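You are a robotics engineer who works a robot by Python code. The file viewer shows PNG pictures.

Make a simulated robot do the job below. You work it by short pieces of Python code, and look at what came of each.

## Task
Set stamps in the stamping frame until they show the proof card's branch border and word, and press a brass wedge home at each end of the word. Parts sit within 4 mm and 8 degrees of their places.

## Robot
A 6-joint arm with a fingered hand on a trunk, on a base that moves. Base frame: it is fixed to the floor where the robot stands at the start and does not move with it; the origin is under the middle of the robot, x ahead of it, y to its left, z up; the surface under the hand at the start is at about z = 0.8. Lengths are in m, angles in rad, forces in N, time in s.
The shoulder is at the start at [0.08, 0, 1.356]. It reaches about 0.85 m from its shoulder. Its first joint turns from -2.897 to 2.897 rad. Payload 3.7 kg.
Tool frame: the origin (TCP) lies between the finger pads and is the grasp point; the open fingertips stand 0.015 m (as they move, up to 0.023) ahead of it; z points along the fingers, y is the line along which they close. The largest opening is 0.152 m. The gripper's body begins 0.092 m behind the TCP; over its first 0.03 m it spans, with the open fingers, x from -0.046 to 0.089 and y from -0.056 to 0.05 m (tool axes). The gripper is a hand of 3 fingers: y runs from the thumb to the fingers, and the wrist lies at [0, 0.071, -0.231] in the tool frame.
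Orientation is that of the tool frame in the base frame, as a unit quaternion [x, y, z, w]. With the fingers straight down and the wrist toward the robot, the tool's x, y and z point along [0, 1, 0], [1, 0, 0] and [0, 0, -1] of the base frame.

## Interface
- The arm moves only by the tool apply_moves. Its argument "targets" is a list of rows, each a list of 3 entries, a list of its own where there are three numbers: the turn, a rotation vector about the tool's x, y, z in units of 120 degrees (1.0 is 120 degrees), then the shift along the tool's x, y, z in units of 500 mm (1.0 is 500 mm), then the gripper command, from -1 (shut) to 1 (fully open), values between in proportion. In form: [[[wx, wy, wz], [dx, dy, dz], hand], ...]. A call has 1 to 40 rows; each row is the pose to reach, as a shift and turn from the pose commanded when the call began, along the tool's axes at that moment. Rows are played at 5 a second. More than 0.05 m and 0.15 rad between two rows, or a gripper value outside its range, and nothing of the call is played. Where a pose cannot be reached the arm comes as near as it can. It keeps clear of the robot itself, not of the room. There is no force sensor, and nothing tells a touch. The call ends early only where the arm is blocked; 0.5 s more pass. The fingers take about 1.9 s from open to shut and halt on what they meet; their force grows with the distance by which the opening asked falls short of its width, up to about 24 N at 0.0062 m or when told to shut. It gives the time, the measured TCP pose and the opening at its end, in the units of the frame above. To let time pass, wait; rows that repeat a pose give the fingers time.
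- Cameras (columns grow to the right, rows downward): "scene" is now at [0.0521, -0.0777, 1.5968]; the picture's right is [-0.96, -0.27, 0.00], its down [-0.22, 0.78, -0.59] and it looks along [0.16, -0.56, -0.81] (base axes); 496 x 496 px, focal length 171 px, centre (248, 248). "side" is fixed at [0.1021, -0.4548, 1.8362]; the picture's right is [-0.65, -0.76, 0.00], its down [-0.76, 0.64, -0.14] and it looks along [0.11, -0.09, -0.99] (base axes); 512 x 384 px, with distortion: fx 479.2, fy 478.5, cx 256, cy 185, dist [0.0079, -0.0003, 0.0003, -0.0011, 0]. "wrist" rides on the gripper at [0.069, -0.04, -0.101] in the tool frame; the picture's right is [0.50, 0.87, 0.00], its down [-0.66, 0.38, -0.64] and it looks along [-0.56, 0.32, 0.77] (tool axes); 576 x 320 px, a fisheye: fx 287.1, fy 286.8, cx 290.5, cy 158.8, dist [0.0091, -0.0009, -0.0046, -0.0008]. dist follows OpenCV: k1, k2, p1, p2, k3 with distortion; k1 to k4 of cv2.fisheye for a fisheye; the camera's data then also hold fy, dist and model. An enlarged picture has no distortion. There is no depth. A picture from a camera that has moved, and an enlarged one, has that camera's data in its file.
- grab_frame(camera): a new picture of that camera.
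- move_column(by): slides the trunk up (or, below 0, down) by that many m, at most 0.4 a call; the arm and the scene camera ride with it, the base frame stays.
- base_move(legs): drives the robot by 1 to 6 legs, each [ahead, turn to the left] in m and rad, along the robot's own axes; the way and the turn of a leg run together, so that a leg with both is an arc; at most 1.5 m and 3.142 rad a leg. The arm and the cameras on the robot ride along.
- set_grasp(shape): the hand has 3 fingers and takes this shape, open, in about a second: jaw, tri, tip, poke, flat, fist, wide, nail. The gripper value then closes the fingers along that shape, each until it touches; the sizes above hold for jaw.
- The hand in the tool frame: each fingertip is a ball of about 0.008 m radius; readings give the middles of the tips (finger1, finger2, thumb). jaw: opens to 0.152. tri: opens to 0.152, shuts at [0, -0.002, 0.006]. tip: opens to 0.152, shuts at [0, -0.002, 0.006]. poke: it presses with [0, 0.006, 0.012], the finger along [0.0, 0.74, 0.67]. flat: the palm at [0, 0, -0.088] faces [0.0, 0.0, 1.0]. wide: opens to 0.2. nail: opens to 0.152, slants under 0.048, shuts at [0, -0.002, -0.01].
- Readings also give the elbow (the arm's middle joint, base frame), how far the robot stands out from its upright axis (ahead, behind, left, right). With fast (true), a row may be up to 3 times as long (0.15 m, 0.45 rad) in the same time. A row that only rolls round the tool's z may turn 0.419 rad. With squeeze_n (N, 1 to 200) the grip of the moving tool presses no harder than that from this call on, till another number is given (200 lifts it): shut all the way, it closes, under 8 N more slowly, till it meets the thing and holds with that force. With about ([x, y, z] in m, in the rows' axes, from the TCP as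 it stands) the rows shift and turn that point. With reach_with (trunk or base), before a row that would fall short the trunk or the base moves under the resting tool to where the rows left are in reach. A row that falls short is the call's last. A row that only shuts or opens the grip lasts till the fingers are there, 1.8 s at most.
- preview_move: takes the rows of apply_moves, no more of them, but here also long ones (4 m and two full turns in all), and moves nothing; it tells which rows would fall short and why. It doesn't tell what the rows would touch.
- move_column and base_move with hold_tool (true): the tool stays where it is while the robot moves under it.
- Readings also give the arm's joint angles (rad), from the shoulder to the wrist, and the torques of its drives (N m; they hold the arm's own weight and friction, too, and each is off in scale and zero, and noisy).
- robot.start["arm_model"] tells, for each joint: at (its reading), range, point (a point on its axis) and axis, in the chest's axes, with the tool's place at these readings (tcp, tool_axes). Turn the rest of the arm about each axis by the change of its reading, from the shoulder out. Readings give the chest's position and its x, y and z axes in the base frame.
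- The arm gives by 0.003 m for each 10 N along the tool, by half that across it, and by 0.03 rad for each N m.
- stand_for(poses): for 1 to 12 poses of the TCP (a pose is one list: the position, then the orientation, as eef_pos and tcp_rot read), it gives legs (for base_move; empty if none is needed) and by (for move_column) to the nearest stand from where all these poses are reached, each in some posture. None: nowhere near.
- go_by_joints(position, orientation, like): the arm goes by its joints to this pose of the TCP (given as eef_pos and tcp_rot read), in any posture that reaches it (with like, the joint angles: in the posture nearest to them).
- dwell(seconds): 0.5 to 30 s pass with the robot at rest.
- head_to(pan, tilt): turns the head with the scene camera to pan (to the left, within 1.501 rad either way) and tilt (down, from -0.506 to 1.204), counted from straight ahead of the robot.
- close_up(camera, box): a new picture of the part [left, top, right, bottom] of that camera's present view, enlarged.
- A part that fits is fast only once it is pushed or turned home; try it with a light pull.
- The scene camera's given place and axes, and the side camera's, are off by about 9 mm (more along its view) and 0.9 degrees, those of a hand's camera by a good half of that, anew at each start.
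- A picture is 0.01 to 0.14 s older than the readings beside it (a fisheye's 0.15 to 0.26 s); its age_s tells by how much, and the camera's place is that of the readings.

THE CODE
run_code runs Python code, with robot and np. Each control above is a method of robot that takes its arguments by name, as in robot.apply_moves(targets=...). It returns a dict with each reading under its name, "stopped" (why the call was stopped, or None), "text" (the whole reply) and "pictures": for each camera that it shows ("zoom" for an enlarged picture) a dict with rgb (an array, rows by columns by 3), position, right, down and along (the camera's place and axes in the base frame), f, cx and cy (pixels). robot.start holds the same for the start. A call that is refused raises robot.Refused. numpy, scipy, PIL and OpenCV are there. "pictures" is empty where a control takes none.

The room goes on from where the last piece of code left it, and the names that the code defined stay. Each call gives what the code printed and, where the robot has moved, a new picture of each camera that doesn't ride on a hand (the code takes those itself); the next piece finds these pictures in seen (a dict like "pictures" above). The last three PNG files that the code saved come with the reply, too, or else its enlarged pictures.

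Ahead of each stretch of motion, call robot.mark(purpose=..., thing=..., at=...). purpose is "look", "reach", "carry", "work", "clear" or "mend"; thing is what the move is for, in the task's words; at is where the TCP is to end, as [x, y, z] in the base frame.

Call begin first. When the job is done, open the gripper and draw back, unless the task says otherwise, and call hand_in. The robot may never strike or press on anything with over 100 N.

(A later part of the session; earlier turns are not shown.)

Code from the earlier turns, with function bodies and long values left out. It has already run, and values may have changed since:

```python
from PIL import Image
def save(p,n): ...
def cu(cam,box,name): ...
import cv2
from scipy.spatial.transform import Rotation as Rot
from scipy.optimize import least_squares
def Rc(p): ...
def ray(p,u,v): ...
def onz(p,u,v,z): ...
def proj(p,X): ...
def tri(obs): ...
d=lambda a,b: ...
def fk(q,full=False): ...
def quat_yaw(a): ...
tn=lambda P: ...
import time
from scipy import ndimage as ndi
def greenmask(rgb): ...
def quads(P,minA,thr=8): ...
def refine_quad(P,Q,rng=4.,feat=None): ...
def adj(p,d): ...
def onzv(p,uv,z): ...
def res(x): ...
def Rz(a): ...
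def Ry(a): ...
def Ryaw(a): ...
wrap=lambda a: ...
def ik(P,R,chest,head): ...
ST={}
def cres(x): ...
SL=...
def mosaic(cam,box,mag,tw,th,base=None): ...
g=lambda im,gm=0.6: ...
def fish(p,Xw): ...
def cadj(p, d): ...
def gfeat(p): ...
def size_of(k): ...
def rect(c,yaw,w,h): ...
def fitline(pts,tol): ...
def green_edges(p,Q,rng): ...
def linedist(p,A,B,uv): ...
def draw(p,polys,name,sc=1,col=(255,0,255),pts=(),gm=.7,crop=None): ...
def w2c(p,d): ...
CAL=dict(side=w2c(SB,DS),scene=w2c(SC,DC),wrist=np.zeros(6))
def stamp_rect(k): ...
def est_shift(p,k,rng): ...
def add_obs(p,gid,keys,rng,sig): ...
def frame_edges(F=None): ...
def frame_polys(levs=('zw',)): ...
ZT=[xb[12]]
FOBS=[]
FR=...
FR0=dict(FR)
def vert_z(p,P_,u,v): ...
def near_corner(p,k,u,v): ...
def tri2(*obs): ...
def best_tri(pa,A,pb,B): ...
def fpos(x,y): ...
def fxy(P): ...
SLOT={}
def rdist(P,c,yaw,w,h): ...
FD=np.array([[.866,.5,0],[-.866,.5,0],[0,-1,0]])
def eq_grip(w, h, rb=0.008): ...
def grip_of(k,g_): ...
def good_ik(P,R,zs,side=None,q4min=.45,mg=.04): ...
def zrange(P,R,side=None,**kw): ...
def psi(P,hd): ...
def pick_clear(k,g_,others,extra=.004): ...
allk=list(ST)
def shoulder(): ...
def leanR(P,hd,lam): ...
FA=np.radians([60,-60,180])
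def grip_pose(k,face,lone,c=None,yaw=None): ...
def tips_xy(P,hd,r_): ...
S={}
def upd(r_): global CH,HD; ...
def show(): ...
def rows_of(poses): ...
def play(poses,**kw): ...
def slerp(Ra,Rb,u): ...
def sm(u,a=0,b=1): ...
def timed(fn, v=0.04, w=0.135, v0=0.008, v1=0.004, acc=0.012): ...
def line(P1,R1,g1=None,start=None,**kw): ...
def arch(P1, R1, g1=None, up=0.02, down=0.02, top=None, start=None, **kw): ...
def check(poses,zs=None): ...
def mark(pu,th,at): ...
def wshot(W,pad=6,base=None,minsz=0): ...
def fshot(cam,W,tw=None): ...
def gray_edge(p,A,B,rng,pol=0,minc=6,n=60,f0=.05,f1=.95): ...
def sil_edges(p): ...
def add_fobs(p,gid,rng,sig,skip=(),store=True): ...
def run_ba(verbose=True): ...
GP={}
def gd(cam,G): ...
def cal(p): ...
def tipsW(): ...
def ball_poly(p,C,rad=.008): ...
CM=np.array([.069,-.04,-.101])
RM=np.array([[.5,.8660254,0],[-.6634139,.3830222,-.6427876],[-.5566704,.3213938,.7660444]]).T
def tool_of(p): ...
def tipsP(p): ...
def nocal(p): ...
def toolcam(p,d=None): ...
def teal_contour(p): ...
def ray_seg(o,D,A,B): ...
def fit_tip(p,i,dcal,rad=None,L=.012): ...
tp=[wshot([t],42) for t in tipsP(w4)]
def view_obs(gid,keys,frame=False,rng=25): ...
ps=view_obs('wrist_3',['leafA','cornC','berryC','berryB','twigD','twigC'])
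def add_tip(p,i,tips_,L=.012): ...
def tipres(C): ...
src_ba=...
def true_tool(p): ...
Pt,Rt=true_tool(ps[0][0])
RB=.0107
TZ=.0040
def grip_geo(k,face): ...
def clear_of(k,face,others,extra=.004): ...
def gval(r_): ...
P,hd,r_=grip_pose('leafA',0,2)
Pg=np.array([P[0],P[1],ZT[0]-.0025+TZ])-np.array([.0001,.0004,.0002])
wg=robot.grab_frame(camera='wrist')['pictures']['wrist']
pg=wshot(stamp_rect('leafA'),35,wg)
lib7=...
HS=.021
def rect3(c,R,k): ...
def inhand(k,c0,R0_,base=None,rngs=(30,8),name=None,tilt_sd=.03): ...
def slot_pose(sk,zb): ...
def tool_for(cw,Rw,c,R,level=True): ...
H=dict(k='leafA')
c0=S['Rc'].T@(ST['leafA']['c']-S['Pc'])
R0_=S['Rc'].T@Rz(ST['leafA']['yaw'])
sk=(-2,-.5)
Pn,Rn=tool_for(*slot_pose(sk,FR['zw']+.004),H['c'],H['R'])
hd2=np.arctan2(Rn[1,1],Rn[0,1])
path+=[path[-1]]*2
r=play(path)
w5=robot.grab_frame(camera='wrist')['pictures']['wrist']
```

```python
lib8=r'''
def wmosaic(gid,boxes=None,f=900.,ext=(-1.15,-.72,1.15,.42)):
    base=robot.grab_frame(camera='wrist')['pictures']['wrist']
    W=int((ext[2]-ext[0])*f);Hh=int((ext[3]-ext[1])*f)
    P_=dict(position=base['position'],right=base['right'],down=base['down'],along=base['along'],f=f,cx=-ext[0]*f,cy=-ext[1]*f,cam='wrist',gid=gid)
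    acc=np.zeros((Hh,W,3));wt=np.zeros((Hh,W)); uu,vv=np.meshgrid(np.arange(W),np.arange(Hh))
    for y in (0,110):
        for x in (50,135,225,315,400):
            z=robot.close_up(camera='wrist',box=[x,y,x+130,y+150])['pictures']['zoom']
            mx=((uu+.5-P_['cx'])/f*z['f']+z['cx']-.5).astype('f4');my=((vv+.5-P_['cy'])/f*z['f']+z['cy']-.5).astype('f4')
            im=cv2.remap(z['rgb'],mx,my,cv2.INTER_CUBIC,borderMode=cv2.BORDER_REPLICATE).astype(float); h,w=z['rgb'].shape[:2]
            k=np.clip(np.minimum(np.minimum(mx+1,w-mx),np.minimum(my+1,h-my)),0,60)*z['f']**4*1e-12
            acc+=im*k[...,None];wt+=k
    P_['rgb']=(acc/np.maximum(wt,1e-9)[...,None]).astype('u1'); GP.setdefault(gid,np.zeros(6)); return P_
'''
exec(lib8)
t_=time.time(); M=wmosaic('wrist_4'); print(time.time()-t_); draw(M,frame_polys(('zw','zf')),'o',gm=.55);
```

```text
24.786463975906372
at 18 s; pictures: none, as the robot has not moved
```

View /workdir/runs/start0/o.png

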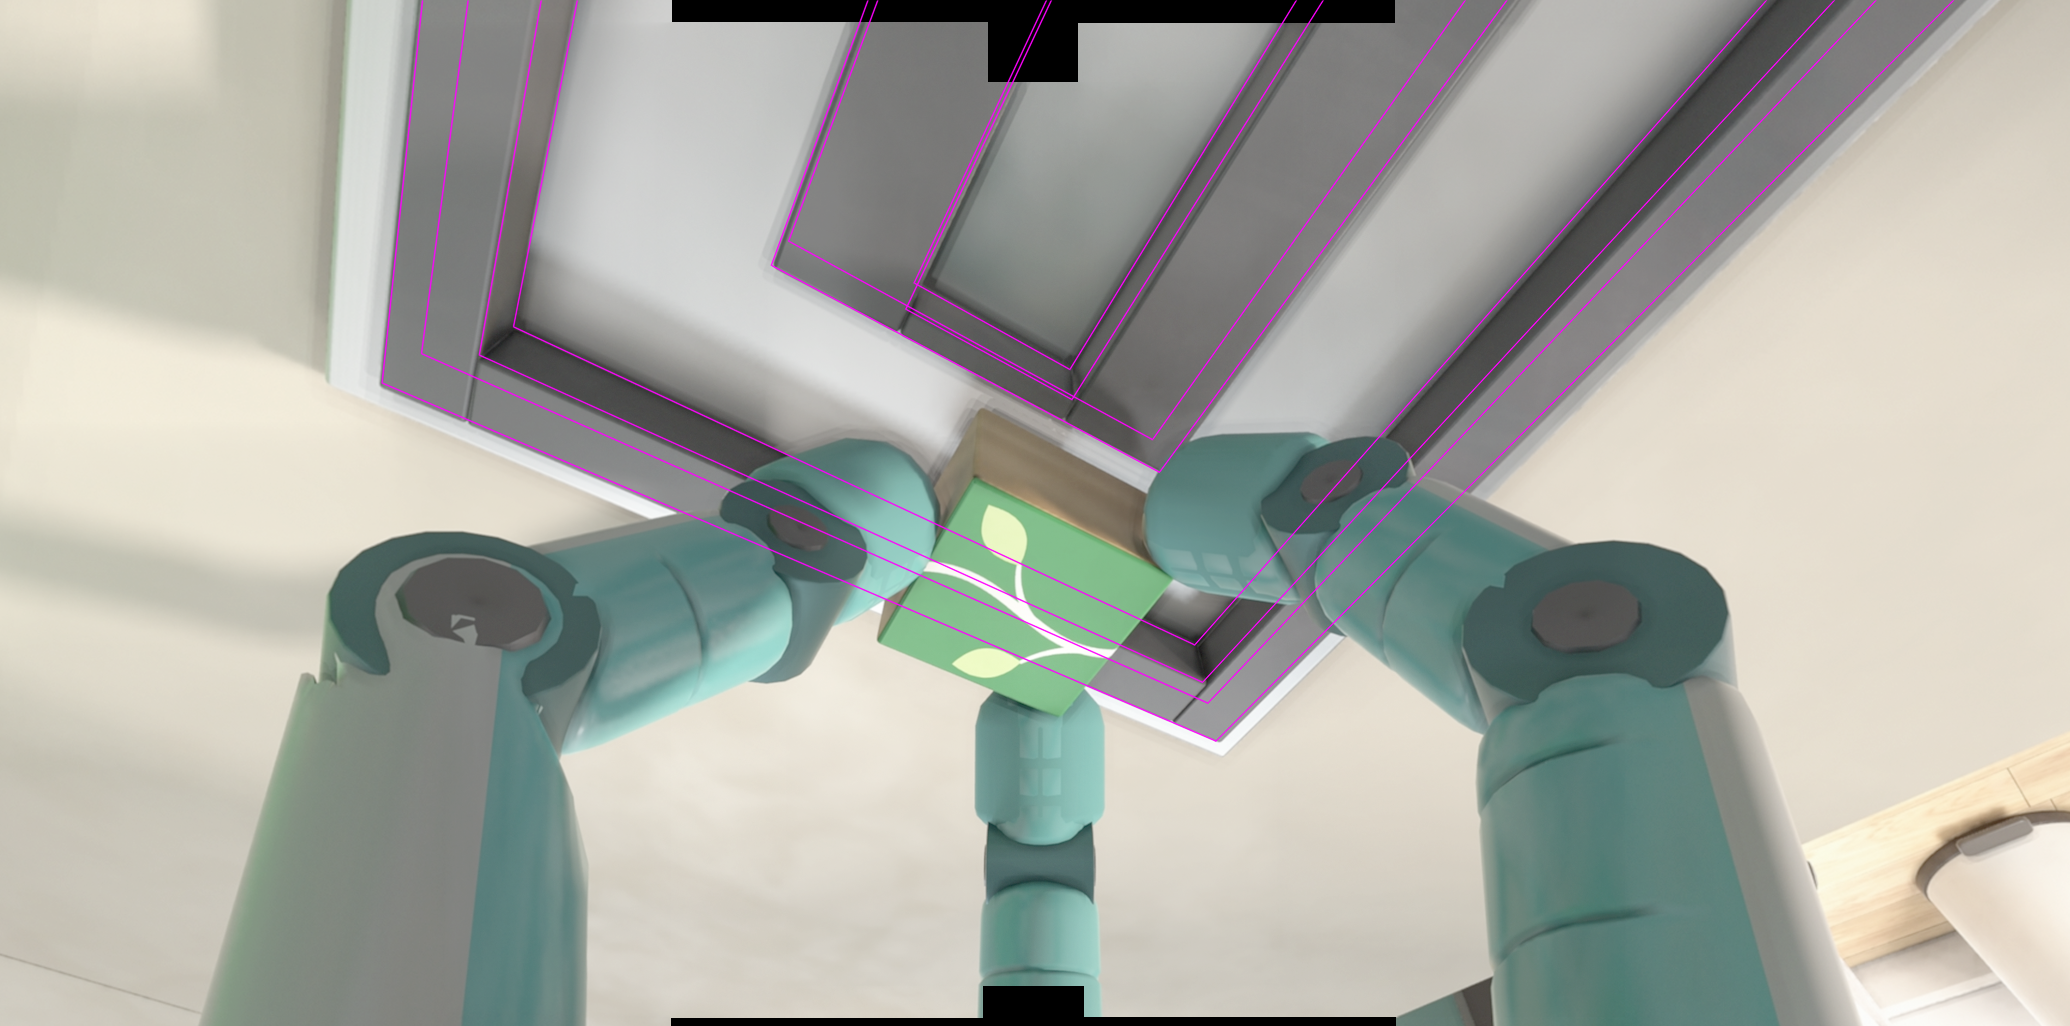

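```python
lib9=r'''
PLACED={}
def locate(M,rngs=(10,4),name=None,keys=(),crop=(330,0,1730,800),sc=.75):
    gid=M['gid']
    for rg in rngs:
        E_=[]
        for k,A,B,pol in sil_edges(M):
            for f0,f1 in ((.03,.5),(.5,.97)):
                e=gray_edge(M,A,B,rg,pol,minc=12,n=50,f0=f0,f1=f1)
                if e and np.linalg.norm(e[0][0]-e[0][1])>25: E_.append((k,A,B,e[0]))
        for k in keys:
            Q=stamp_rect(k)
            if ((Q-cal(M)['position'])@cal(M)['along']).min()<.03: continue
            for i,(uv,m) in green_edges(M,proj(cal(M),Q),rg).items(): E_.append(((k,i),Q[i],Q[(i+1)%4],uv))
        def f(d):
            GP[gid]=d; pc=cal(M); return np.r_[np.concatenate([linedist(pc,A,B,uv)/.5 for k,A,B,uv in E_]),d[:3]/.001,d[3:]/.003]
        so=least_squares(f,GP[gid].copy(),x_scale=.001,loss='cauchy',f_scale=1.5); f(so.x)
    rr=so.fun[:-6].reshape(-1,2)*.5; cov=np.linalg.inv(so.jac.T@so.jac); ok=np.abs(rr).max(1)<1.5
    print('locate',ok.sum(),'of',len(E_),'edges rms',np.sqrt(np.mean(rr[ok]**2)).round(2),'sd mm',(np.sqrt(np.diag(cov))[:3]*1000).round(2),'d',(so.x*1000).round(1),'out',[(e[0],r_.round(1)) for e,r_,o in zip(E_,rr,ok) if not o])
    M['E']=[e for e,o in zip(E_,ok) if o]
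    return true_tool(M)
def stamp_state(Pt,Rt):
    cw=Pt+Rt@H['c']; Rw=Rt@H['R']; b=cw-Rw[:,2]*HS; return cw,Rw,b
def report(Pt,Rt,sk):
    cw,Rw,b=stamp_state(Pt,Rt); v=SLOT[sk]
    print('bottom off slot mm',((fxy(b)-v['xy'])*1000).round(2),'top off',((fxy(cw)-v['xy'])*1000).round(2),'over wall %.2f'%((b[2]-FR['zw'])*1000),'yaw off %.2f'%np.degrees(wrap(np.arctan2(Rw[1,0],Rw[0,0])-FR['yaw']-v['ro'])),'| tool-cmd mm',((Pt-S['Pc'])*1000).round(2),np.degrees(Rot.from_matrix(Rt@S['Rc'].T).as_rotvec()).round(2))
_n=[0]
def out(im):
    _n[0]+=1; Image.fromarray(im).save('v%03d.png'%_n[0])
def overlay(M,Pt,Rt,extra=(),crop=(430,60,1630,800),sc=.8):
    polys=frame_polys()+list(extra)
    if H.get('k'): cw,Rw,b=stamp_state(Pt,Rt); polys+=[rect3(cw,Rw,H['k']),rect3(b,Rw,H['k'])]
    out(draw(M,polys,None,sc,gm=.55,crop=crop,pts=[u for e in M.get('E',[]) for u in e[3]]))
'''
exec(lib9)
Pt,Rt=locate(M); report(Pt,Rt,sk); overlay(M,Pt,Rt,crop=(300,0,1900,800),sc=.9)
```

```text
locate 10 of 10 edges rms 0.29 sd mm [0.06 0.03 0.09] d [-0.6 -0.6  1.1 -4.5  0.1  3. ] out []
bottom off slot mm [-1.61 -0.66] top off [-1.54 -0.57] over wall 2.69 yaw off -0.28 | tool-cmd mm [ 0.43  1.74 -1.43] [ 0.23  0.06 -0.34]
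at 18 s; pictures: v001.png
```

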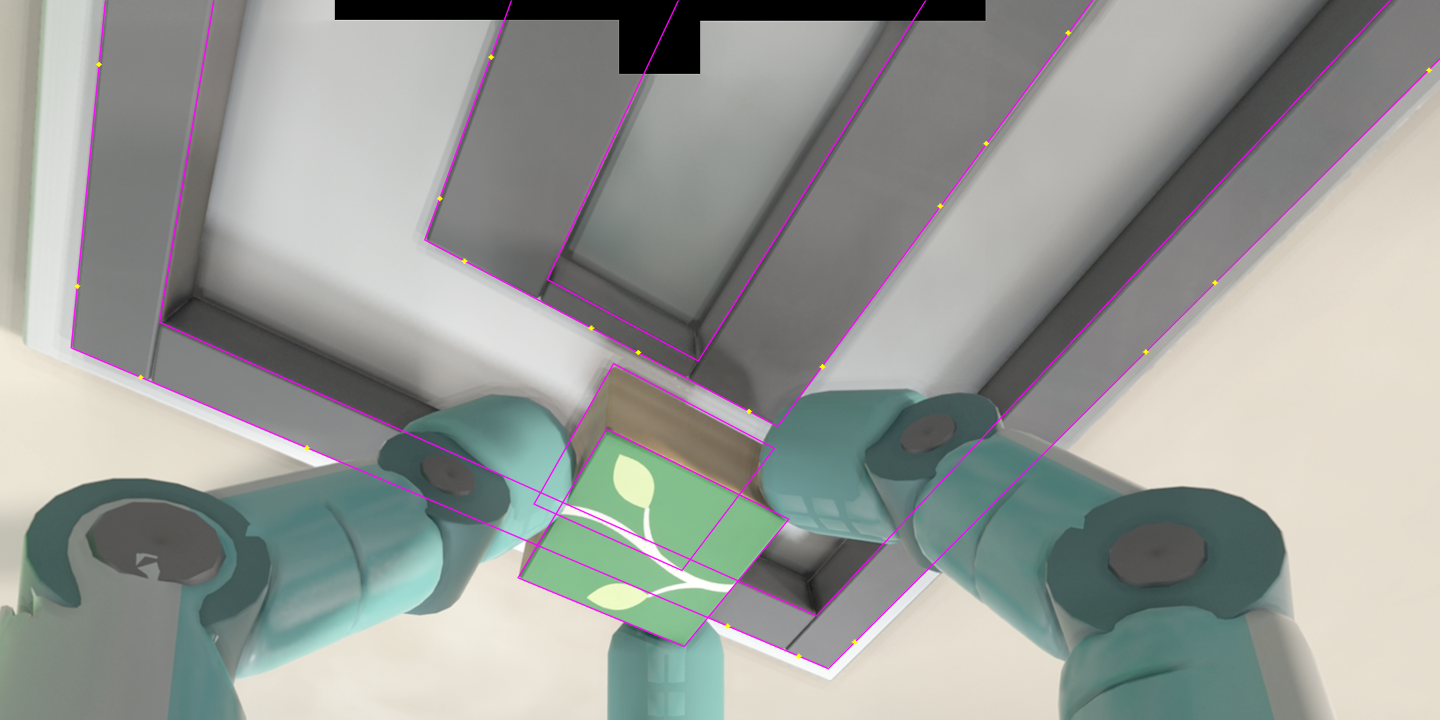

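```python
for (i,j) in SL: SLOT[(i,j)]['xy']=(i*.03197,j*.03187)
def correction(Pt,Rt,sk,zb,dxy=(0,0),tilt=False):
    cw,Rw,b=stamp_state(Pt,Rt); v=SLOT[sk]; tb=fpos(*(np.array(v['xy'])+dxy))+[0,0,zb]
    dR=Rz(FR['yaw']+v['ro'])@Rw.T if tilt else Rz(wrap(FR['yaw']+v['ro']-np.arctan2(Rw[1,0],Rw[0,0])))
    Pn=tb-dR@(b-Pt); return S['Pc']+(Pn-Pt),dR@S['Rc']
def measure(sk,keys=(),pic=False):
    global M
    _n[0]+=1; M=wmosaic('wrist_m%d'%_n[0]); H['c'],H['R'],q_=inhand(H['k'],H['c'],H['R'],rngs=(20,8))
    Pt,Rt=locate(M,keys=keys); report(Pt,Rt,sk)
    if pic: overlay(M,Pt,Rt)
    return Pt,Rt
Pn,Rn=correction(Pt,Rt,sk,FR['zw']+.002); print((Pn-S['Pc'])*1000)
r=play([(Pn,Rn,-1.)]*4)
Pt,Rt=measure(sk)
```

```text
[-0.4949 -1.9752 -0.6894]
t 19.1 P [ 0.341  -0.4947  0.8458] err mm [ 0.1  0.3 -1.8] rot err deg [-0.15  0.05  0.09] q [-0.136  0.171  0.     1.724  0.295 -1.258  2.698] zs 1.3581 w 0.0342 tip r [25.3 25.9 25.4] z [6.7 6.1 5.8]
in hand leafA 4 edges rms 0.05 c mm [-0.58 -3.12  0.23] tilt deg [ 0.09 -0.12] dyaw -0.03
locate 8 of 9 edges rms 0.45 sd mm [0.09 0.04 0.15] d [-1.2 -0.4  1.2 -2.  -0.9 -0.3] out [(('isl', 't', 2), array([-0.9, -2. ]))]
bottom off slot mm [0.22 0.1 ] top off [0.29 0.14] over wall 1.32 yaw off 0.36 | tool-cmd mm [ 0.32  1.47 -2.06] [ 0.09 -0.09 -0.01]
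at 19 s; pictures: scene, side, 179_zoom.png, 180_zoom.png, 182_zoom.png
```

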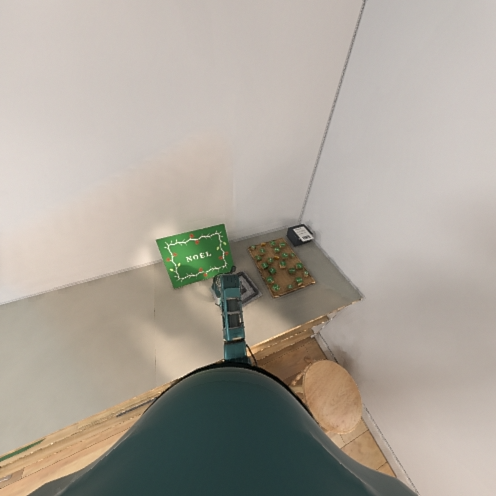

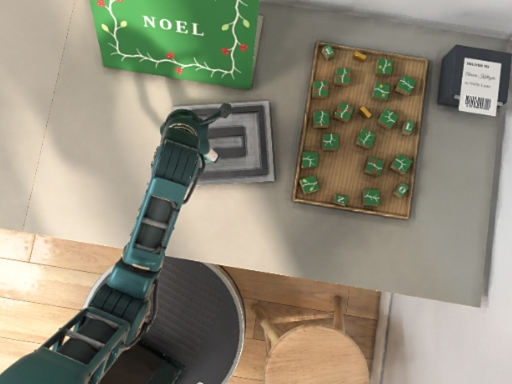

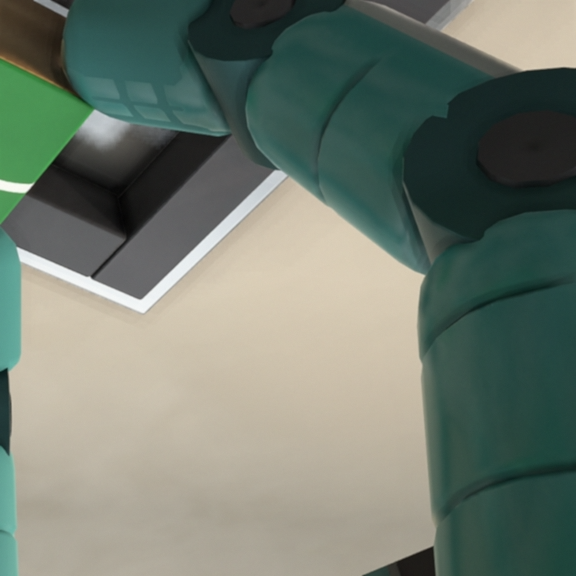

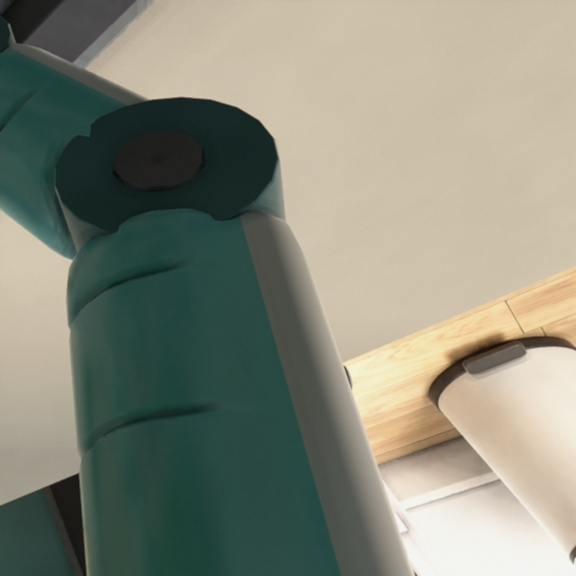

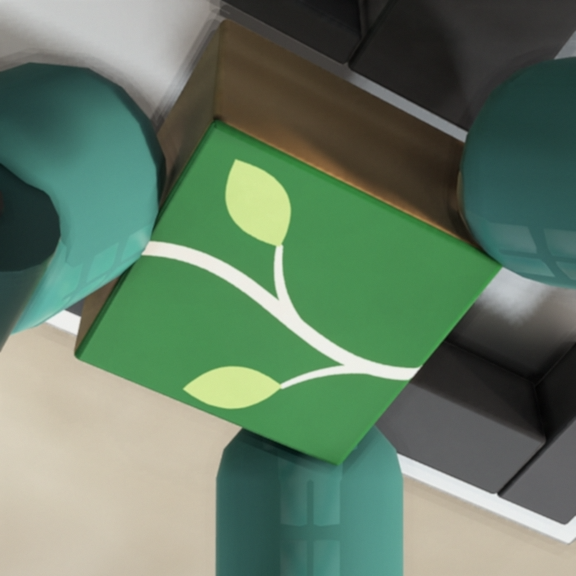

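```python
Pn,Rn=correction(Pt,Rt,sk,FR['zw']-.0052); Rn=slerp(S['Rc'],Rn,.5); print((Pn-S['Pc'])*1000)
mark('carry','leaf stamp',Pn)
path=line(Pn,Rn,v=.003,v0=.002,v1=.001,acc=.001); path+=[path[-1]]*2; r=play(path)
Pt,Rt=measure(sk,pic=True)
```

```text
[ 0.0543  0.2518 -6.5208]
t 20.4 P [ 0.3404 -0.4942  0.8411] err mm [-0.5  0.5  0. ] rot err deg [-0.1  -0.05  0.27] q [-0.136  0.169  0.     1.702  0.297 -1.236  2.691] zs 1.358 w 0.0357 tip r [25.3 25.9 25.4] z [6.7 6.1 5.8]
in hand leafA 4 edges rms 0.1 c mm [-0.99 -2.92  0.08] tilt deg [ 0.2  -0.22] dyaw 0.16
locate 9 of 9 edges rms 0.29 sd mm [0.06 0.03 0.08] d [-0.1  0.7 -1.2  0.4 -1.9  1.6] out []
bottom off slot mm [0.25 0.78] top off [0.31 0.81] over wall -3.55 yaw off 0.10 | tool-cmd mm [ 0.71  0.35 -0.57] [-0.09 -0.1   0.07]
at 20 s; pictures: scene, side, v004.png
```

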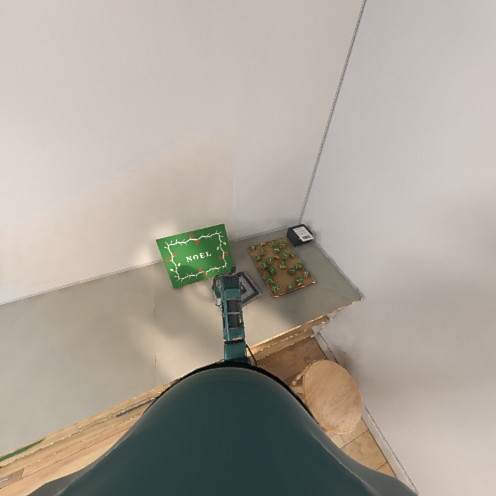

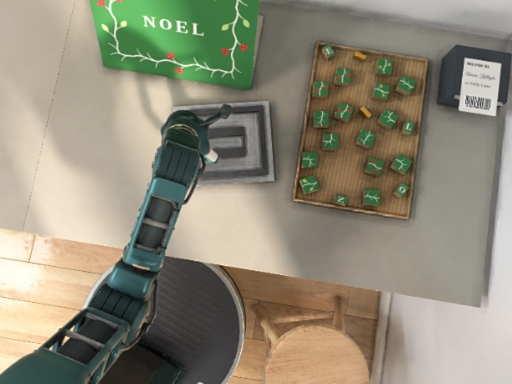

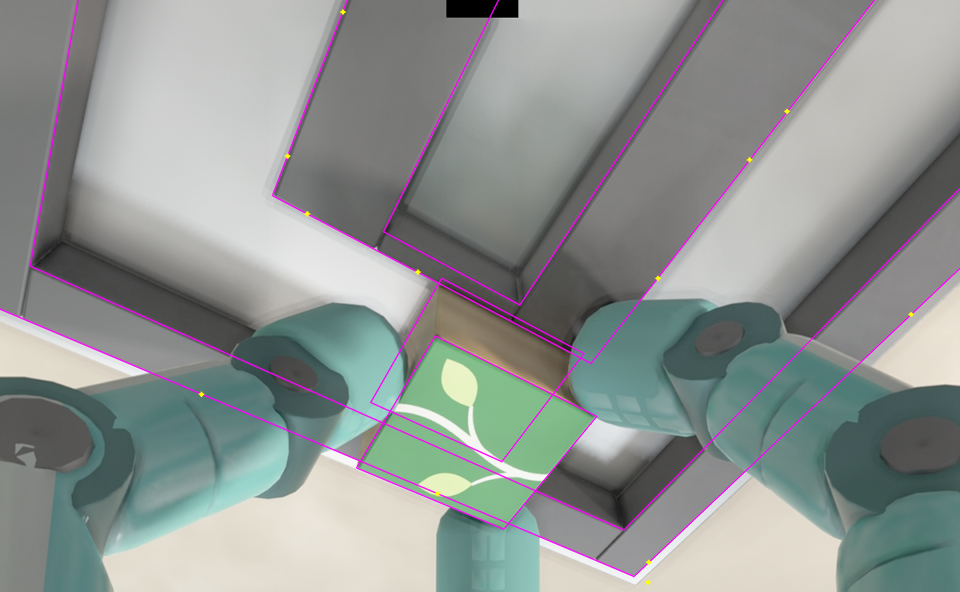

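```python
Pn,Rn=correction(Pt,Rt,sk,FR['zw']-.0053); Rn=S['Rc']; print((Pn-S['Pc'])*1000)
go=gval(.0299+.004)
r=play([(Pn,Rn,-1.)]*3+[(Pn,Rn,go)]*3)
lib10=r'''
def placed_pose(k,M,sk=None,z=None,c=None,yaw=None,rngs=(25,6),quiet=False):
    # 6-dof pose of a resting stamp from a located picture
    if c is None: c,Rw=slot_pose(sk,FR['zf'])
    else: Rw=Rz(yaw)
    x=np.r_[c,0,0,0]; pose=lambda x:(x[:3],Rot.from_rotvec(x[3:]).as_matrix()@Rw); pc=cal(M)
    for rg in rngs:
        E_=green_edges(M,proj(pc,rect3(*pose(x),k)),rg)
        if len(E_)<2: print('few edges',k); return None
        def f(x):
            Q=rect3(*pose(x),k); return np.r_[np.concatenate([linedist(pc,Q[i],Q[(i+1)%4],uv)/.3 for i,(uv,m) in E_.items()]),(x[:2]-c[:2])/.003,(x[2]-c[2])/(z or .005),x[3:5]/((z or .005)*20),x[5]/.1]
        so=least_squares(f,x,x_scale=.001); x=so.x
    cw,R=pose(x)
    if not quiet: print('rest',k,len(E_),'edges rms',(np.std(so.fun[:-6])*.3).round(2),'off mm',((fxy(cw)-fxy(c))*1000).round(2),'top over wall %.2f'%((cw[2]-FR['zw'])*1000),'tilt',np.degrees(Rz(FR['yaw']).T@R[:,2])[:2].round(1),'yaw off %.2f'%np.degrees(x[5]))
    return cw,R
def after(sk,keys=()):
    global M
    k=H['k']; _n[0]+=1; M=wmosaic('wrist_m%d'%_n[0]); Pt,Rt=locate(M,keys=keys); o=placed_pose(k,M,sk); H['k']=None
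    if o: ST[k].update(c=o[0],yaw=np.arctan2(o[1][1,0],o[1][0,0]),moved=True); PLACED[sk]=k
    overlay(M,Pt,Rt,[rect3(*o,k)] if o else [],crop=(630,200,1430,800),sc=.7); return Pt,Rt
'''
exec(lib10); Pt,Rt=after(sk)
```

```text
[-0.479   0.6707 -1.7477]
t 22.5 P [ 0.3406 -0.4941  0.8389] err mm [ 0.2 -0.1 -0.4] rot err deg [-0.15  0.05  0.27] q [-0.134  0.168  0.     1.7    0.3   -1.232  2.686] zs 1.3581 w 0.0466 tip r [31.5 30.8 30.8] z [6.  5.5 5.8]
locate 4 of 4 edges rms 0.08 sd mm [0.14 0.13 0.32] d [-1.  -0.3  1.1  0.   0.8  1.6] out []
rest leafA 4 edges rms 0.07 off mm [-0.19 -3.43] top over wall 10.97 tilt [0.1 0.3] yaw off 1.49
at 23 s; pictures: scene, side, v006.png
```

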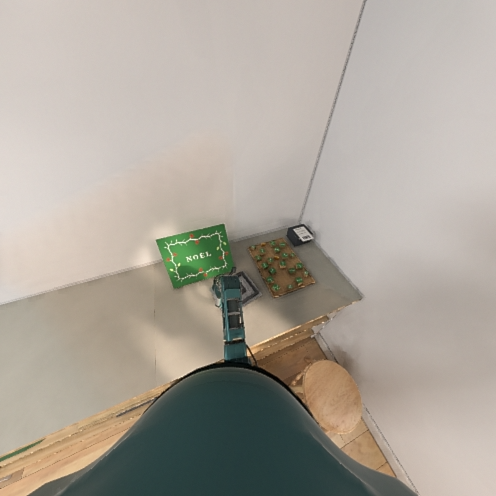

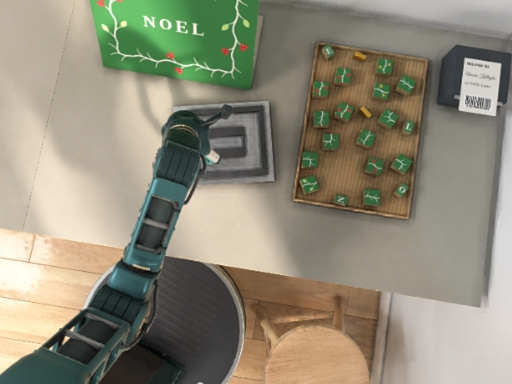

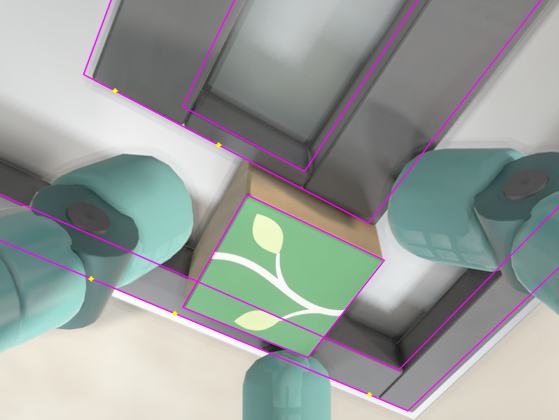

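```python
for k_,A,B,pol in sil_edges(M):
    print(k_,[(lambda e:(e[1],linedist(cal(M),A,B,e[0]).round(1)) if e else None)(gray_edge(M,A,B,6,pol,minc=mc,n=120,f0=f0,f1=f1)) for mc in (12,6) for f0,f1 in ((.03,.5),(.5,.97))])
out(draw(M,[],None,.6,gm=.55,crop=(200,0,1900,800)))
```

```text
('isl', 't', 0) [(np.int64(46), array([0. , 0.1])), None, (np.int64(46), array([0. , 0.1])), None]
('isl', 't', 1) [None, None, None, None]
('isl', 't', 2) [None, None, None, None]
('isl', 't', 3) [(np.int64(9), array([-5.2,  1.3])), (np.int64(116), array([0. , 0.1])), (np.int64(11), array([ 0.2, -0.1])), (np.int64(116), array([0. , 0.1]))]
('slot', 't', 0) [None, None, None, None]
('outer', 't', 0) [None, None, (np.int64(69), array([-1.7,  1. ])), None]
('outer', 't', 1) [None, None, None, None]
('outer', 't', 2) [None, None, None, None]
('outer', 't', 3) [(np.int64(87), array([ 0.1, -0.1])), (np.int64(54), array([-0.1, -0. ])), (np.int64(87), array([ 0.1, -0.1])), (np.int64(55), array([-0.2, -0. ]))]
at 23 s; pictures: v007.png
```

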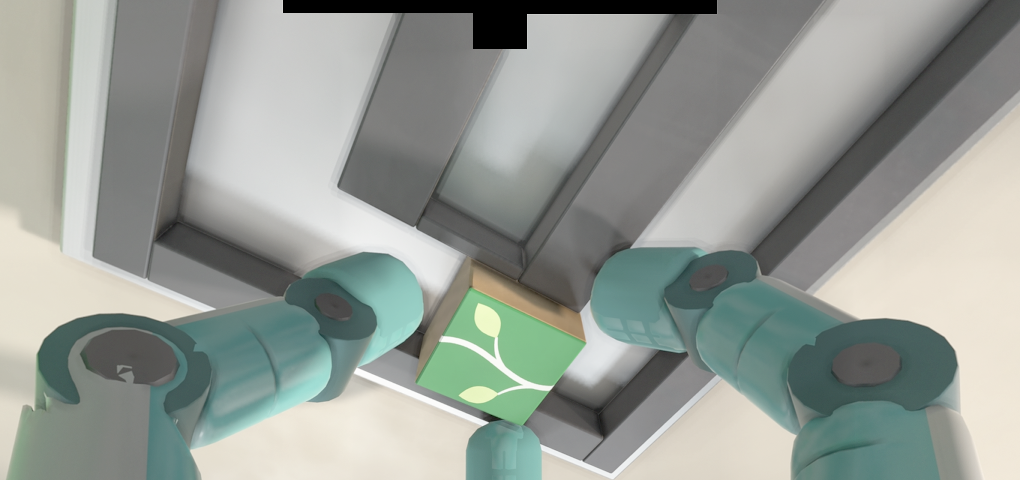

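```python
lib11=r'''
def prep(p):
    if 'ok' not in p:
        a=cv2.GaussianBlur(p['rgb'].astype('f4'),(0,0),1.2); mx=a.max(2); bad=((mx-a.min(2))>.22*mx+4)|(p['rgb'].max(2)==0)
        bad=cv2.morphologyEx(bad.astype('u1'),cv2.MORPH_CLOSE,np.ones((25,25),'u1'))
        if 'gid' in p and p['cam']=='wrist' and p['rgb'].shape[1]>2000:
            cv2.fillPoly(bad,[np.array([(300,1030),(300,600),(400,515),(700,470),(860,520),(560,1030)]),np.array([(1400,455),(1750,530),(1900,1030),(1460,1030),(1290,600)])],1)
        p['ok']=1-cv2.dilate(bad,np.ones((9,9),'u1')); p['lg']=cv2.GaussianBlur(np.log(p['rgb'].astype('f4').mean(2)+10),(0,0),.9)
def radon_edges(p,A,B,rng,pol,minc=.06,seg=220):
    prep(p); pc=cal(p); Hh,W=p['lg'].shape; X_=A+np.linspace(.02,.98,400)[:,None]*(B-A); X_=X_[(X_-pc['position'])@pc['along']>.03]
    if len(X_)<10: return []
    uv=proj(pc,X_)-.5; m=(uv.min(1)>20)&(uv[:,0]<W-20)&(uv[:,1]<Hh-20)
    if m.sum()<10: return []
    a,b=uv[m][0],uv[m][-1]; L=np.linalg.norm(b-a); t=(b-a)/L; nn=np.array([t[1],-t[0]]); s_=np.arange(0,L,2.); o=a+s_[:,None]*t
    ok=np.ones(len(o),bool)
    for d in (-5,0,5): ii=(o+d*nn).round().astype(int); ok&=p['ok'][ii[:,1],ii[:,0]]>0
    lab,n=ndi.label(ok); res_=[]; ss=np.arange(-rng-3,rng+3.01,.25)
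    for l in range(1,n+1):
        idx=np.where(lab==l)[0]
        if len(idx)<20: continue
        for part in np.array_split(idx,int(np.ceil(len(idx)*2/seg))):
            u=(s_[part]-s_[part].mean())/(s_[part][-1]-s_[part][0])*2; best=None
            for sl in np.linspace(-1.5,1.5,7):
                xy=o[part][:,None]+(ss[None]+sl*u[:,None])[...,None]*nn; v=ndi.map_coordinates(p['lg'],[xy[...,1],xy[...,0]],order=1,mode='nearest')
                dv=np.median(v[:,12:]-v[:,:-12],0)*pol; j=np.argmax(dv[6:-6])+6
                if best is None or dv[j]>best[0]: best=(dv[j],j,sl,dv)
            c,j,sl,dv=best
            if c<minc or j in (6,len(dv)-7): continue
            w=np.clip(dv[j-6:j+7]-.5*c,0,None); off=(w@ss[j:j+13]+1.5*w.sum()-1.5*w.sum())/w.sum()
            res_.append(((o[part].mean(0)+off*nn+.5)[None],c))
    return res_
def vis_edges(p):
    o=np.array(cal(p)['position']); res_=[]
    for (nme,lev,i),(A,B) in frame_edges().items():
        sg=1 if nme in('isl','outer') else -1; t=(B-A)/np.linalg.norm(B-A); d=(o-A)@np.array([-t[1],t[0],0])*sg
        if lev=='t' and d<-.003: res_.append(((nme,'s',i),A,B,sg))          # outline against the floor
        elif lev=='t' and d>.015: res_.append(((nme,'t',i),A,B,-sg))        # top against the darker side
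    return res_
def hidden(p,uv,z,keys):
    # is this pixel's ray stopped by a stamp before it gets down to z
    pc=cal(p)
    for zz in (z+.001,z+.005,z+.011):
        P_=onz(pc,uv[0],uv[1],zz)
        if any(rdist(P_,ST[k]['c'],ST[k]['yaw'],*size_of(k))<.0003 and zz<ST[k]['c'][2]+.001 for k in keys): return True
    return False
EB={'s':0.,'t':0.}
def locate(M,rngs=(11,4,2.5),keys=(),verbose=False):
    gid=M['gid']
    for rg in rngs:
        E_=[(k,A,B,uv,pol,c) for k,A,B,pol in vis_edges(M) for uv,c in radon_edges(M,A,B,rg,pol)]
        def f(d):
            GP[gid]=d; pc=cal(M); return np.r_[np.concatenate([linedist(pc,A,B,uv)/(.5 if k[1]=='s' else .9) for k,A,B,uv,pol,c in E_]),d[:3]/.001,d[3:]/.0025]
        so=least_squares(f,GP[gid].copy(),x_scale=.001,loss='soft_l1' if rg>5 else 'cauchy',f_scale=1.5); f(so.x)
    rr=np.array([linedist(cal(M),A,B,uv)[0] for k,A,B,uv,pol,c in E_]); cov=np.linalg.inv(so.jac.T@so.jac); ok=np.abs(rr)<1.5
    print('locate',ok.sum(),'of',len(E_),'rms',np.sqrt(np.mean(rr[ok]**2)).round(2),'sd mm',(np.sqrt(np.diag(cov))[:3]*1000).round(2),'d',(so.x*1000).round(1))
    if verbose:
        for e,r_ in zip(E_,rr): print('  ',e[0],round(float(r_*e[4]),2),round(float(e[5]),2))
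    M['E']=[e for e,o in zip(E_,ok) if o]
    return true_tool(M)
'''
exec(lib11); GP[M['gid']]=np.zeros(6); Pt,Rt=locate(M,verbose=True); o=placed_pose('leafA',M,sk); overlay(M,Pt,Rt,[rect3(*o,'leafA')],crop=(200,0,1900,800),sc=.7)
```

```text
locate 10 of 11 rms 0.48 sd mm [0.13 0.09 0.32] d [-0.2  0.3  0.4 11.   2.3  4.4]
   ('inner', 't', 3) -1.14 0.35
   ('isl', 's', 3) 0.18 0.94
   ('isl', 's', 3) 0.35 0.87
   ('slot', 't', 2) -0.03 0.14
   ('slot', 't', 2) 0.3 0.15
   ('slot', 't', 3) -2.15 0.13
   ('outer', 's', 0) -0.47 0.07
   ('outer', 's', 0) 0.56 0.09
   ('outer', 's', 3) 0.31 0.67
   ('outer', 's', 3) -0.06 0.69
   ('outer', 's', 3) -0.41 0.55
rest leafA 2 edges rms 0.0 off mm [-0.47 -0.01] top over wall 10.96 tilt [0.2 0. ] yaw off 1.32
at 23 s; pictures: v008.png
```

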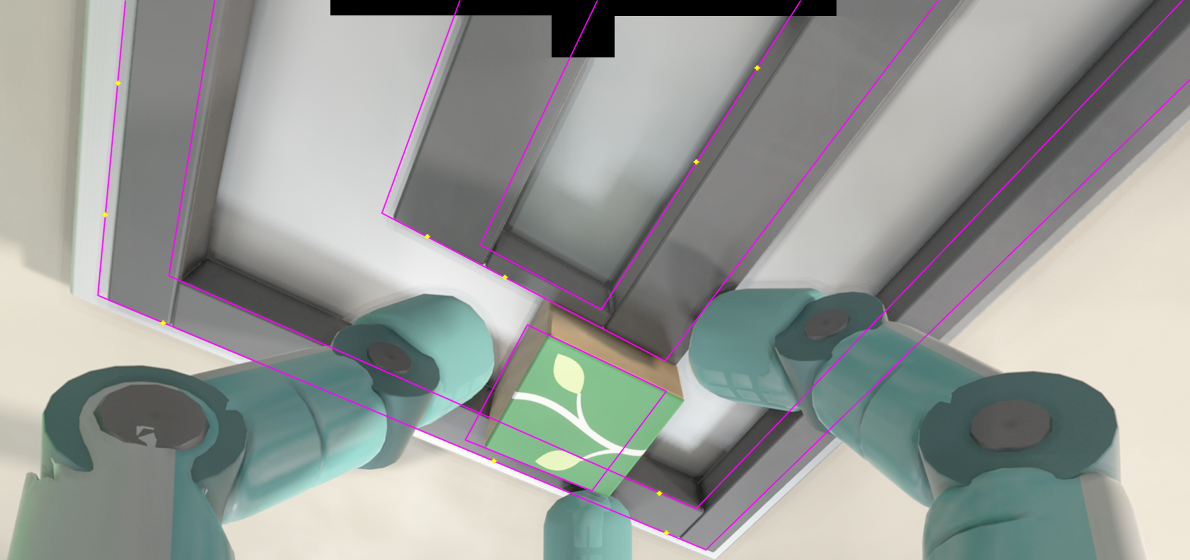

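```python
MF2=mosaic('side',[164,92,284,196],6,85,64); MF2['gid']='side_0'
out(np.hstack([draw(MF2,frame_polys(),None,1.),]))
for k_,A,B,pol in sil_edges(MF2):
    e=gray_edge(MF2,A,B,10,pol); print(k_,None if e is None else linedist(cal(MF2),A,B,e[0]).round(2))
print(tool_of(M)[0],S['P'],S['Pc'])
```

```text
('inner', 't', 2) [-0.06 -0.01]
('isl', 't', 0) [-0.07 -0.12]
('isl', 't', 3) [-3.07  3.89]
('slot', 't', 1) [-0.15  0.2 ]
('slot', 't', 2) [-0.2  -0.18]
('outer', 't', 0) [ 0.08 -0.23]
('outer', 't', 1) [-1.4  -1.69]
('outer', 't', 3) [-6.7   7.57]
[ 0.3385 -0.4941  0.8396] [ 0.3406 -0.4941  0.8389] [ 0.3404 -0.494   0.8393]
at 23 s; pictures: v009.png
```

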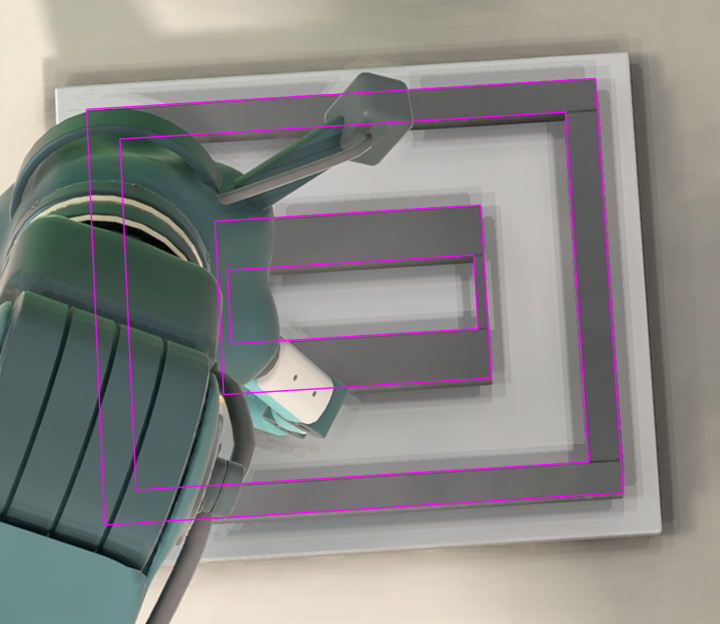

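```python
def repose(p,Pp=None,Rp=None):
    if Pp is None:
        Pp=(S['Pc']+S['P']+tool_of(p)[0])/3+S.get('off',0); Rp=slerp(S['Rc'],tool_of(p)[1],.5)
    p['position']=Pp+Rp@CM; p['right'],p['down'],p['along']=(Rp@RM).T; return p
_wm=wmosaic
def wmosaic(gid): return repose(_wm(gid))
repose(M); GP[M['gid']]=np.zeros(6); Pt,Rt=locate(M,rngs=(16,8,4,2.5),verbose=True); print((Pt-S['Pc'])*1000); o=placed_pose('leafA',M,sk); overlay(M,Pt,Rt,[rect3(*o,'leafA')],crop=(200,0,1900,800),sc=.7)
```

```text
locate 19 of 23 rms 0.39 sd mm [0.06 0.03 0.09] d [-0.9 -0.8  0.3  1.1 -0.7 -0.5]
   ('inner', 't', 0) -1.55 0.31
   ('inner', 't', 0) -1.5 0.13
   ('inner', 't', 2) -2.38 0.26
   ('inner', 't', 3) -1.19 0.35
   ('isl', 's', 0) 0.37 0.76
   ('isl', 's', 0) 0.48 0.47
   ('isl', 's', 2) 0.61 0.24
   ('isl', 's', 2) 0.52 0.22
   ('isl', 's', 2) -0.27 0.37
   ('isl', 's', 3) 0.25 0.92
   ('isl', 's', 3) 0.34 0.91
   ('slot', 's', 0) 0.26 0.09
   ('slot', 't', 3) -1.72 0.13
   ('outer', 's', 0) 0.19 0.63
   ('outer', 's', 0) 0.06 0.49
   ('outer', 's', 2) -0.13 0.37
   ('outer', 's', 2) -0.06 0.34
   ('outer', 's', 2) -0.01 0.31
   ('outer', 's', 2) 0.07 0.3
   ('outer', 's', 2) 0.06 0.66
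   ('outer', 's', 3) 0.06 0.67
   ('outer', 's', 3) -0.08 0.7
   ('outer', 's', 3) -0.21 0.55
[ 0.2258 -0.5064 -0.8045]
rest leafA 4 edges rms 0.07 off mm [-0.17 -2.  ] top over wall 11.00 tilt [0.1 0.2] yaw off 1.44
at 23 s; pictures: v010.png
```

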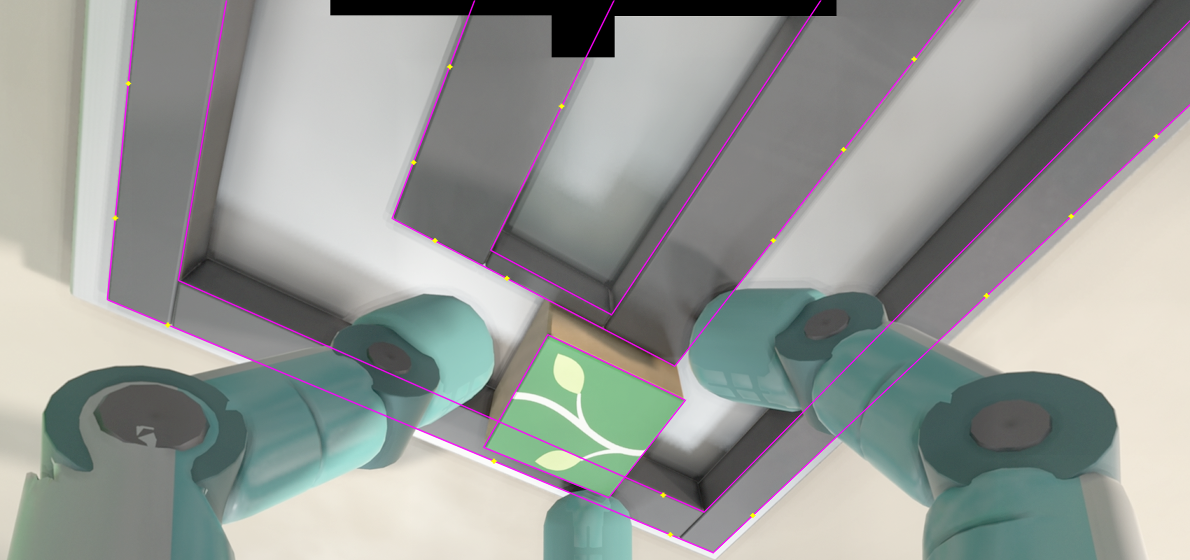

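```python
exec(lib11.replace("linedist(pc,A,B,uv)/(.5 if k[1]=='s' else .9)","(linedist(pc,A,B,uv)/.5 if k[1]=='s' else (linedist(pc,A,B,uv)+1.6*pol)/.9)").replace("rr=np.array([linedist(cal(M),A,B,uv)[0] for","rr=np.array([linedist(cal(M),A,B,uv)[0]+(1.6*pol if k[1]=='t' else 0) for").replace("rngs=(11,4,2.5)","rngs=(16,8,4,2.5)"))
HS=.022; FR['zf']=FR['zw']-.011; ST['leafA'].update(c=o[0],yaw=np.arctan2(o[1][1,0],o[1][0,0]))
lib12=r'''
def in_tray(): return [k for k in ST if not ST[k].get('moved')]
def slot_yaw(sk): return FR['yaw']+SLOT[sk]['ro']
def floor_h(k,sk,face,placed,d=0.,extra=.0):
    # lowest height of the stamp's bottom over the frame's floor at which the fingertips clear walls and neighbours; d: tip centre under the top
    P_,hd,r_=grip_pose(k,face,2,fpos(*SLOT[sk]['xy']),slot_yaw(sk)); zc=0; who='wall'
    for t in tips_xy(P_,hd,r_)+tips_xy(P_,hd,r_+.003):
        zc=max(zc,.011+RB)
        for s2 in placed:
            ty=SLOT[s2]['ty']; dd=max(0,rdist(t,fpos(*SLOT[s2]['xy']),FR['yaw'],*size_of(ty))-extra)
            if dd<RB and .022+np.sqrt(RB**2-dd**2)>zc: zc=.022+np.sqrt(RB**2-dd**2); who=s2
    return zc+d-.022,who
def options(k,sk,others,placed,c=None,flip=0,show_=True):
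    o=[]
    for face in range(4):
        cl=clear_of(k,face,others,.003); fh,who=floor_h(k,sk,face,placed)
        for lone in range(3):
            P1,h1,r_=grip_pose(k,face,lone,c); P2,h2,_=grip_pose(k,face,lone,fpos(*SLOT[sk]['xy']),slot_yaw(sk)+flip*np.pi); P1[2]=ZT[0]+.003; P2[2]=FR['zw']+.02
            a,b=psi(P1,h1),psi(P2,h2)
            if not(8<a<125 and 8<b<125): continue
            z1,z2=zrange(P1,Ryaw(h1),1),zrange(P2,Ryaw(h2),1)
            if z1 and z2: o.append(dict(face=face,lone=lone,psi=(int(a),int(b)),z1=z1,z2=z2,clear=round(float(cl)*1000,1),drop=round(float(fh)*1000,1)))
    if show_:
        for x in o: print(k,sk,x)
    return o
'''
exec(lib12)
for k,sks in (('N',['N']),('twigD',[(-1,1.5),(1,1.5)]),('leafB',[(2,.5)]),('cornC',[(-2,1.5),(2,1.5)]),('cornB',[(2,-1.5),(-2,-1.5)]),('twigB',[(-1,1.5)]),('berryD',[(0,-1.5),(-2,.5)]),('twigC',[(-1,-1.5)]),('O',['O'])):
    for sk_ in sks: options(k,sk_,in_tray(),list(PLACED))
```

```text
N N {'face': 2, 'lone': 2, 'psi': (40, 115), 'z1': (1.17, 1.43), 'z2': (1.39, 1.43), 'clear': 23.9, 'drop': 10.7}
N N {'face': 3, 'lone': 1, 'psi': (10, 85), 'z1': (1.26, 1.45), 'z2': (1.3, 1.45), 'clear': 14.5, 'drop': 2.8}
twigD (-1, 1.5) {'face': 0, 'lone': 0, 'psi': (85, 51), 'z1': (1.07, 1.21), 'z2': (1.19, 1.45), 'clear': 13.0, 'drop': -0.3}
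twigD (-1, 1.5) {'face': 1, 'lone': 2, 'psi': (55, 22), 'z1': (1.05, 1.31), 'z2': (1.21, 1.45), 'clear': 10.8, 'drop': -0.3}
twigD (1, 1.5) {'face': 0, 'lone': 0, 'psi': (85, 58), 'z1': (1.07, 1.21), 'z2': (1.16, 1.43), 'clear': 13.0, 'drop': -0.3}
twigD (1, 1.5) {'face': 1, 'lone': 2, 'psi': (55, 28), 'z1': (1.05, 1.31), 'z2': (1.19, 1.45), 'clear': 10.8, 'drop': -0.3}
leafB (2, 0.5) {'face': 0, 'lone': 1, 'psi': (36, 93), 'z1': (1.2, 1.45), 'z2': (1.27, 1.38), 'clear': -7.1, 'drop': -0.3}
cornC (-2, 1.5) {'face': 1, 'lone': 2, 'psi': (41, 108), 'z1': (1.17, 1.42), 'z2': (1.35, 1.39), 'clear': 11.2, 'drop': -0.3}
cornC (-2, 1.5) {'face': 2, 'lone': 1, 'psi': (11, 78), 'z1': (1.19, 1.44), 'z2': (1.25, 1.44), 'clear': -3.1, 'drop': -0.3}
cornC (2, 1.5) {'face': 0, 'lone': 0, 'psi': (71, 61), 'z1': (1.15, 1.37), 'z2': (1.13, 1.4), 'clear': 4.1, 'drop': -0.3}
cornC (2, 1.5) {'face': 1, 'lone': 2, 'psi': (41, 31), 'z1': (1.17, 1.42), 'z2': (1.17, 1.44), 'clear': 11.2, 'drop': -0.3}
cornC (2, 1.5) {'face': 3, 'lone': 1, 'psi': (101, 91), 'z1': (1.25, 1.29), 'z2': (1.23, 1.33), 'clear': -4.6, 'drop': -0.3}
cornB (2, -1.5) {'face': 1, 'lone': 0, 'psi': (71, 67), 'z1': (1.02, 1.24), 'z2': (1.23, 1.45), 'clear': -5.4, 'drop': -0.3}
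cornB (2, -1.5) {'face': 2, 'lone': 2, 'psi': (42, 38), 'z1': (1.07, 1.32), 'z2': (1.23, 1.45), 'clear': -4.6, 'drop': -0.3}
cornB (2, -1.5) {'face': 3, 'lone': 1, 'psi': (12, 8), 'z1': (1.1, 1.35), 'z2': (1.39, 1.45), 'clear': 12.7, 'drop': -0.3}
twigB (-1, 1.5) {'face': 2, 'lone': 2, 'psi': (40, 112), 'z1': (1.02, 1.27), 'z2': (1.34, 1.37), 'clear': 4.4, 'drop': -0.3}
twigB (-1, 1.5) {'face': 3, 'lone': 1, 'psi': (10, 81), 'z1': (1.14, 1.3), 'z2': (1.25, 1.42), 'clear': -4.4, 'drop': -0.3}
berryD (0, -1.5) {'face': 2, 'lone': 0, 'psi': (64, 60), 'z1': (1.05, 1.1), 'z2': (1.24, 1.45), 'clear': -3.9, 'drop': -0.3}
berryD (0, -1.5) {'face': 3, 'lone': 2, 'psi': (35, 31), 'z1': (1.02, 1.25), 'z2': (1.25, 1.45), 'clear': 10.7, 'drop': -0.3}
twigC (-1, -1.5) {'face': 0, 'lone': 2, 'psi': (26, 117), 'z1': (1.02, 1.19), 'z2': (1.43, 1.45), 'clear': 3.7, 'drop': -0.3}
O O {'face': 1, 'lone': 2, 'psi': (21, 26), 'z1': (1.02, 1.2), 'z2': (1.23, 1.45), 'clear': 6.3, 'drop': -0.3}
at 23 s; pictures: none, as the robot has not moved
```

```python
lib13=r'''
def clear_of(k,face,others,extra=.003,lone=2,d=.001):
    P,hd,r_=grip_pose(k,face,lone); best=.05
    for a,sl in zip(FA,(1.,1.,.5)):
        e=np.array([np.cos(hd+a),np.sin(hd+a),0])
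        for up in (0,.004,.008):
            t=P+e*(r_+extra+up*sl); hz=max(0,up-d)
            for o in others:
                if o!=k: best=min(best,np.hypot(max(0,rdist(t,ST[o]['c'],ST[o]['yaw'],*size_of(o))),hz)-RB)
    return best
def hold(path,n=2): return path+[path[-1]]*n
def thing(k): return {'leaf':'leaf stamp','twig':'twig stamp','berr':'berry stamp','corn':'corner stamp','wedg':'brass wedge'}.get(k[:4],'letter stamp '+k)
def reach(k,face,lone,d=.001,extra=.0035,up=.02,top=None,pre=()):
    P,hd,r_=grip_pose(k,face,lone); Pg=np.array([P[0],P[1],ST[k]['c'][2]-d+TZ]); H.clear(); H.update(next=k,face=face,lone=lone,d=d,r=r_,Pg=Pg,hd=hd)
    print('clear %.1f psi %.0f'%(clear_of(k,face,in_tray(),extra,lone,d)*1000,psi(Pg,hd)))
    path=list(pre); path+=hold(arch(Pg,Ryaw(hd),gval(r_+extra),up=up,down=.02,top=top or ZT[0]+.055,start=path[-1] if path else None,v1=.003,acc=.010),3); assert check(path)
    mark('reach',thing(k),Pg); play(path); return look_grip()
def look_grip(name=None):
    k=H['next']; c0=Ryaw(H['hd']).T@(ST[k]['c']-H['Pg']); R0_=Ryaw(H['hd']).T@Rz(ST[k]['yaw']); c,R,q=inhand(k,c0,R0_,tilt_sd=.01)
    H['c'],H['R']=c,R; H['err']=S['Rc']@(c-c0); print('stamp minus aim mm',(H['err']*1000).round(2)); H['q']=q
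def lift_carry(sk,sq=1.5,zb=.003,dxy=(0,0),fix=True,go=True):
    k=H['next']; e=H['err'].copy(); pre=[]; P_=S['Pc'].copy()
    if fix and (abs(e[2])>.0006 or np.hypot(*e[:2])>.0015): P_=P_+e; H['c']=H['c']-S['Rc'].T@e; pre=[(P_,S['Rc'],S['g'])]*2
    mark('reach',thing(k),P_); play(pre+[(P_,S['Rc'],-1.)]*3,squeeze_n=sq)
    H['k']=k; H['c'],H['R'],H['q']=inhand(k,H['c'],H['R']); ST[k]['moved']=True
    if go: carry(sk,zb,dxy)
def carry(sk,zb=.003,dxy=(0,0),up=.027):
    k=H['k']; cw,Rw=slot_pose(sk,FR['zw']+zb); cw=cw+Rz(FR['yaw'])@[dxy[0],dxy[1],0]; Pn,Rn=tool_for(cw,Rw,H['c'],H['R'])
    path=hold(arch(Pn,Rn,up=up,down=max(.004,.017-zb),top=ZT[0]+.055,v1=.002,acc=.010),3); assert check(path)
    mark('carry',thing(k),Pn); play(path)
def small(q,k=None,sc=.6):
    out(draw(q,[rect3(H['c'],H['R'],k or H.get('k') or H['next'])],None,sc))
'''
exec(lib13)
mark('clear','leaf stamp',S['Pc']+[0,0,.02])
reach('cornC',1,2); small(H['q'])
```

```text
clear 11.4 psi 42
rows 14 margin 0.296 q4 0.99 elbow z 1.028 step 0.15
t 25.4 P [ 0.1664 -0.6688  0.834 ] err mm [0.1 0.4 0.6] rot err deg [0.   0.   0.08] q [ 0.358  0.585  0.     1.011  0.545 -1.145  2.199] zs 1.3581 w 0.0479 tip r [29.8 30.8 32.4] z [5.7 5.5 6.7]
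in hand cornC 4 edges rms 0.03 c mm [ 0.82 -3.33  2.35] tilt deg [-0.01  0.12] dyaw 0.12
stamp minus aim mm [-0.75 -0.41  0.65]
at 25 s; pictures: scene, side, v011.png
```

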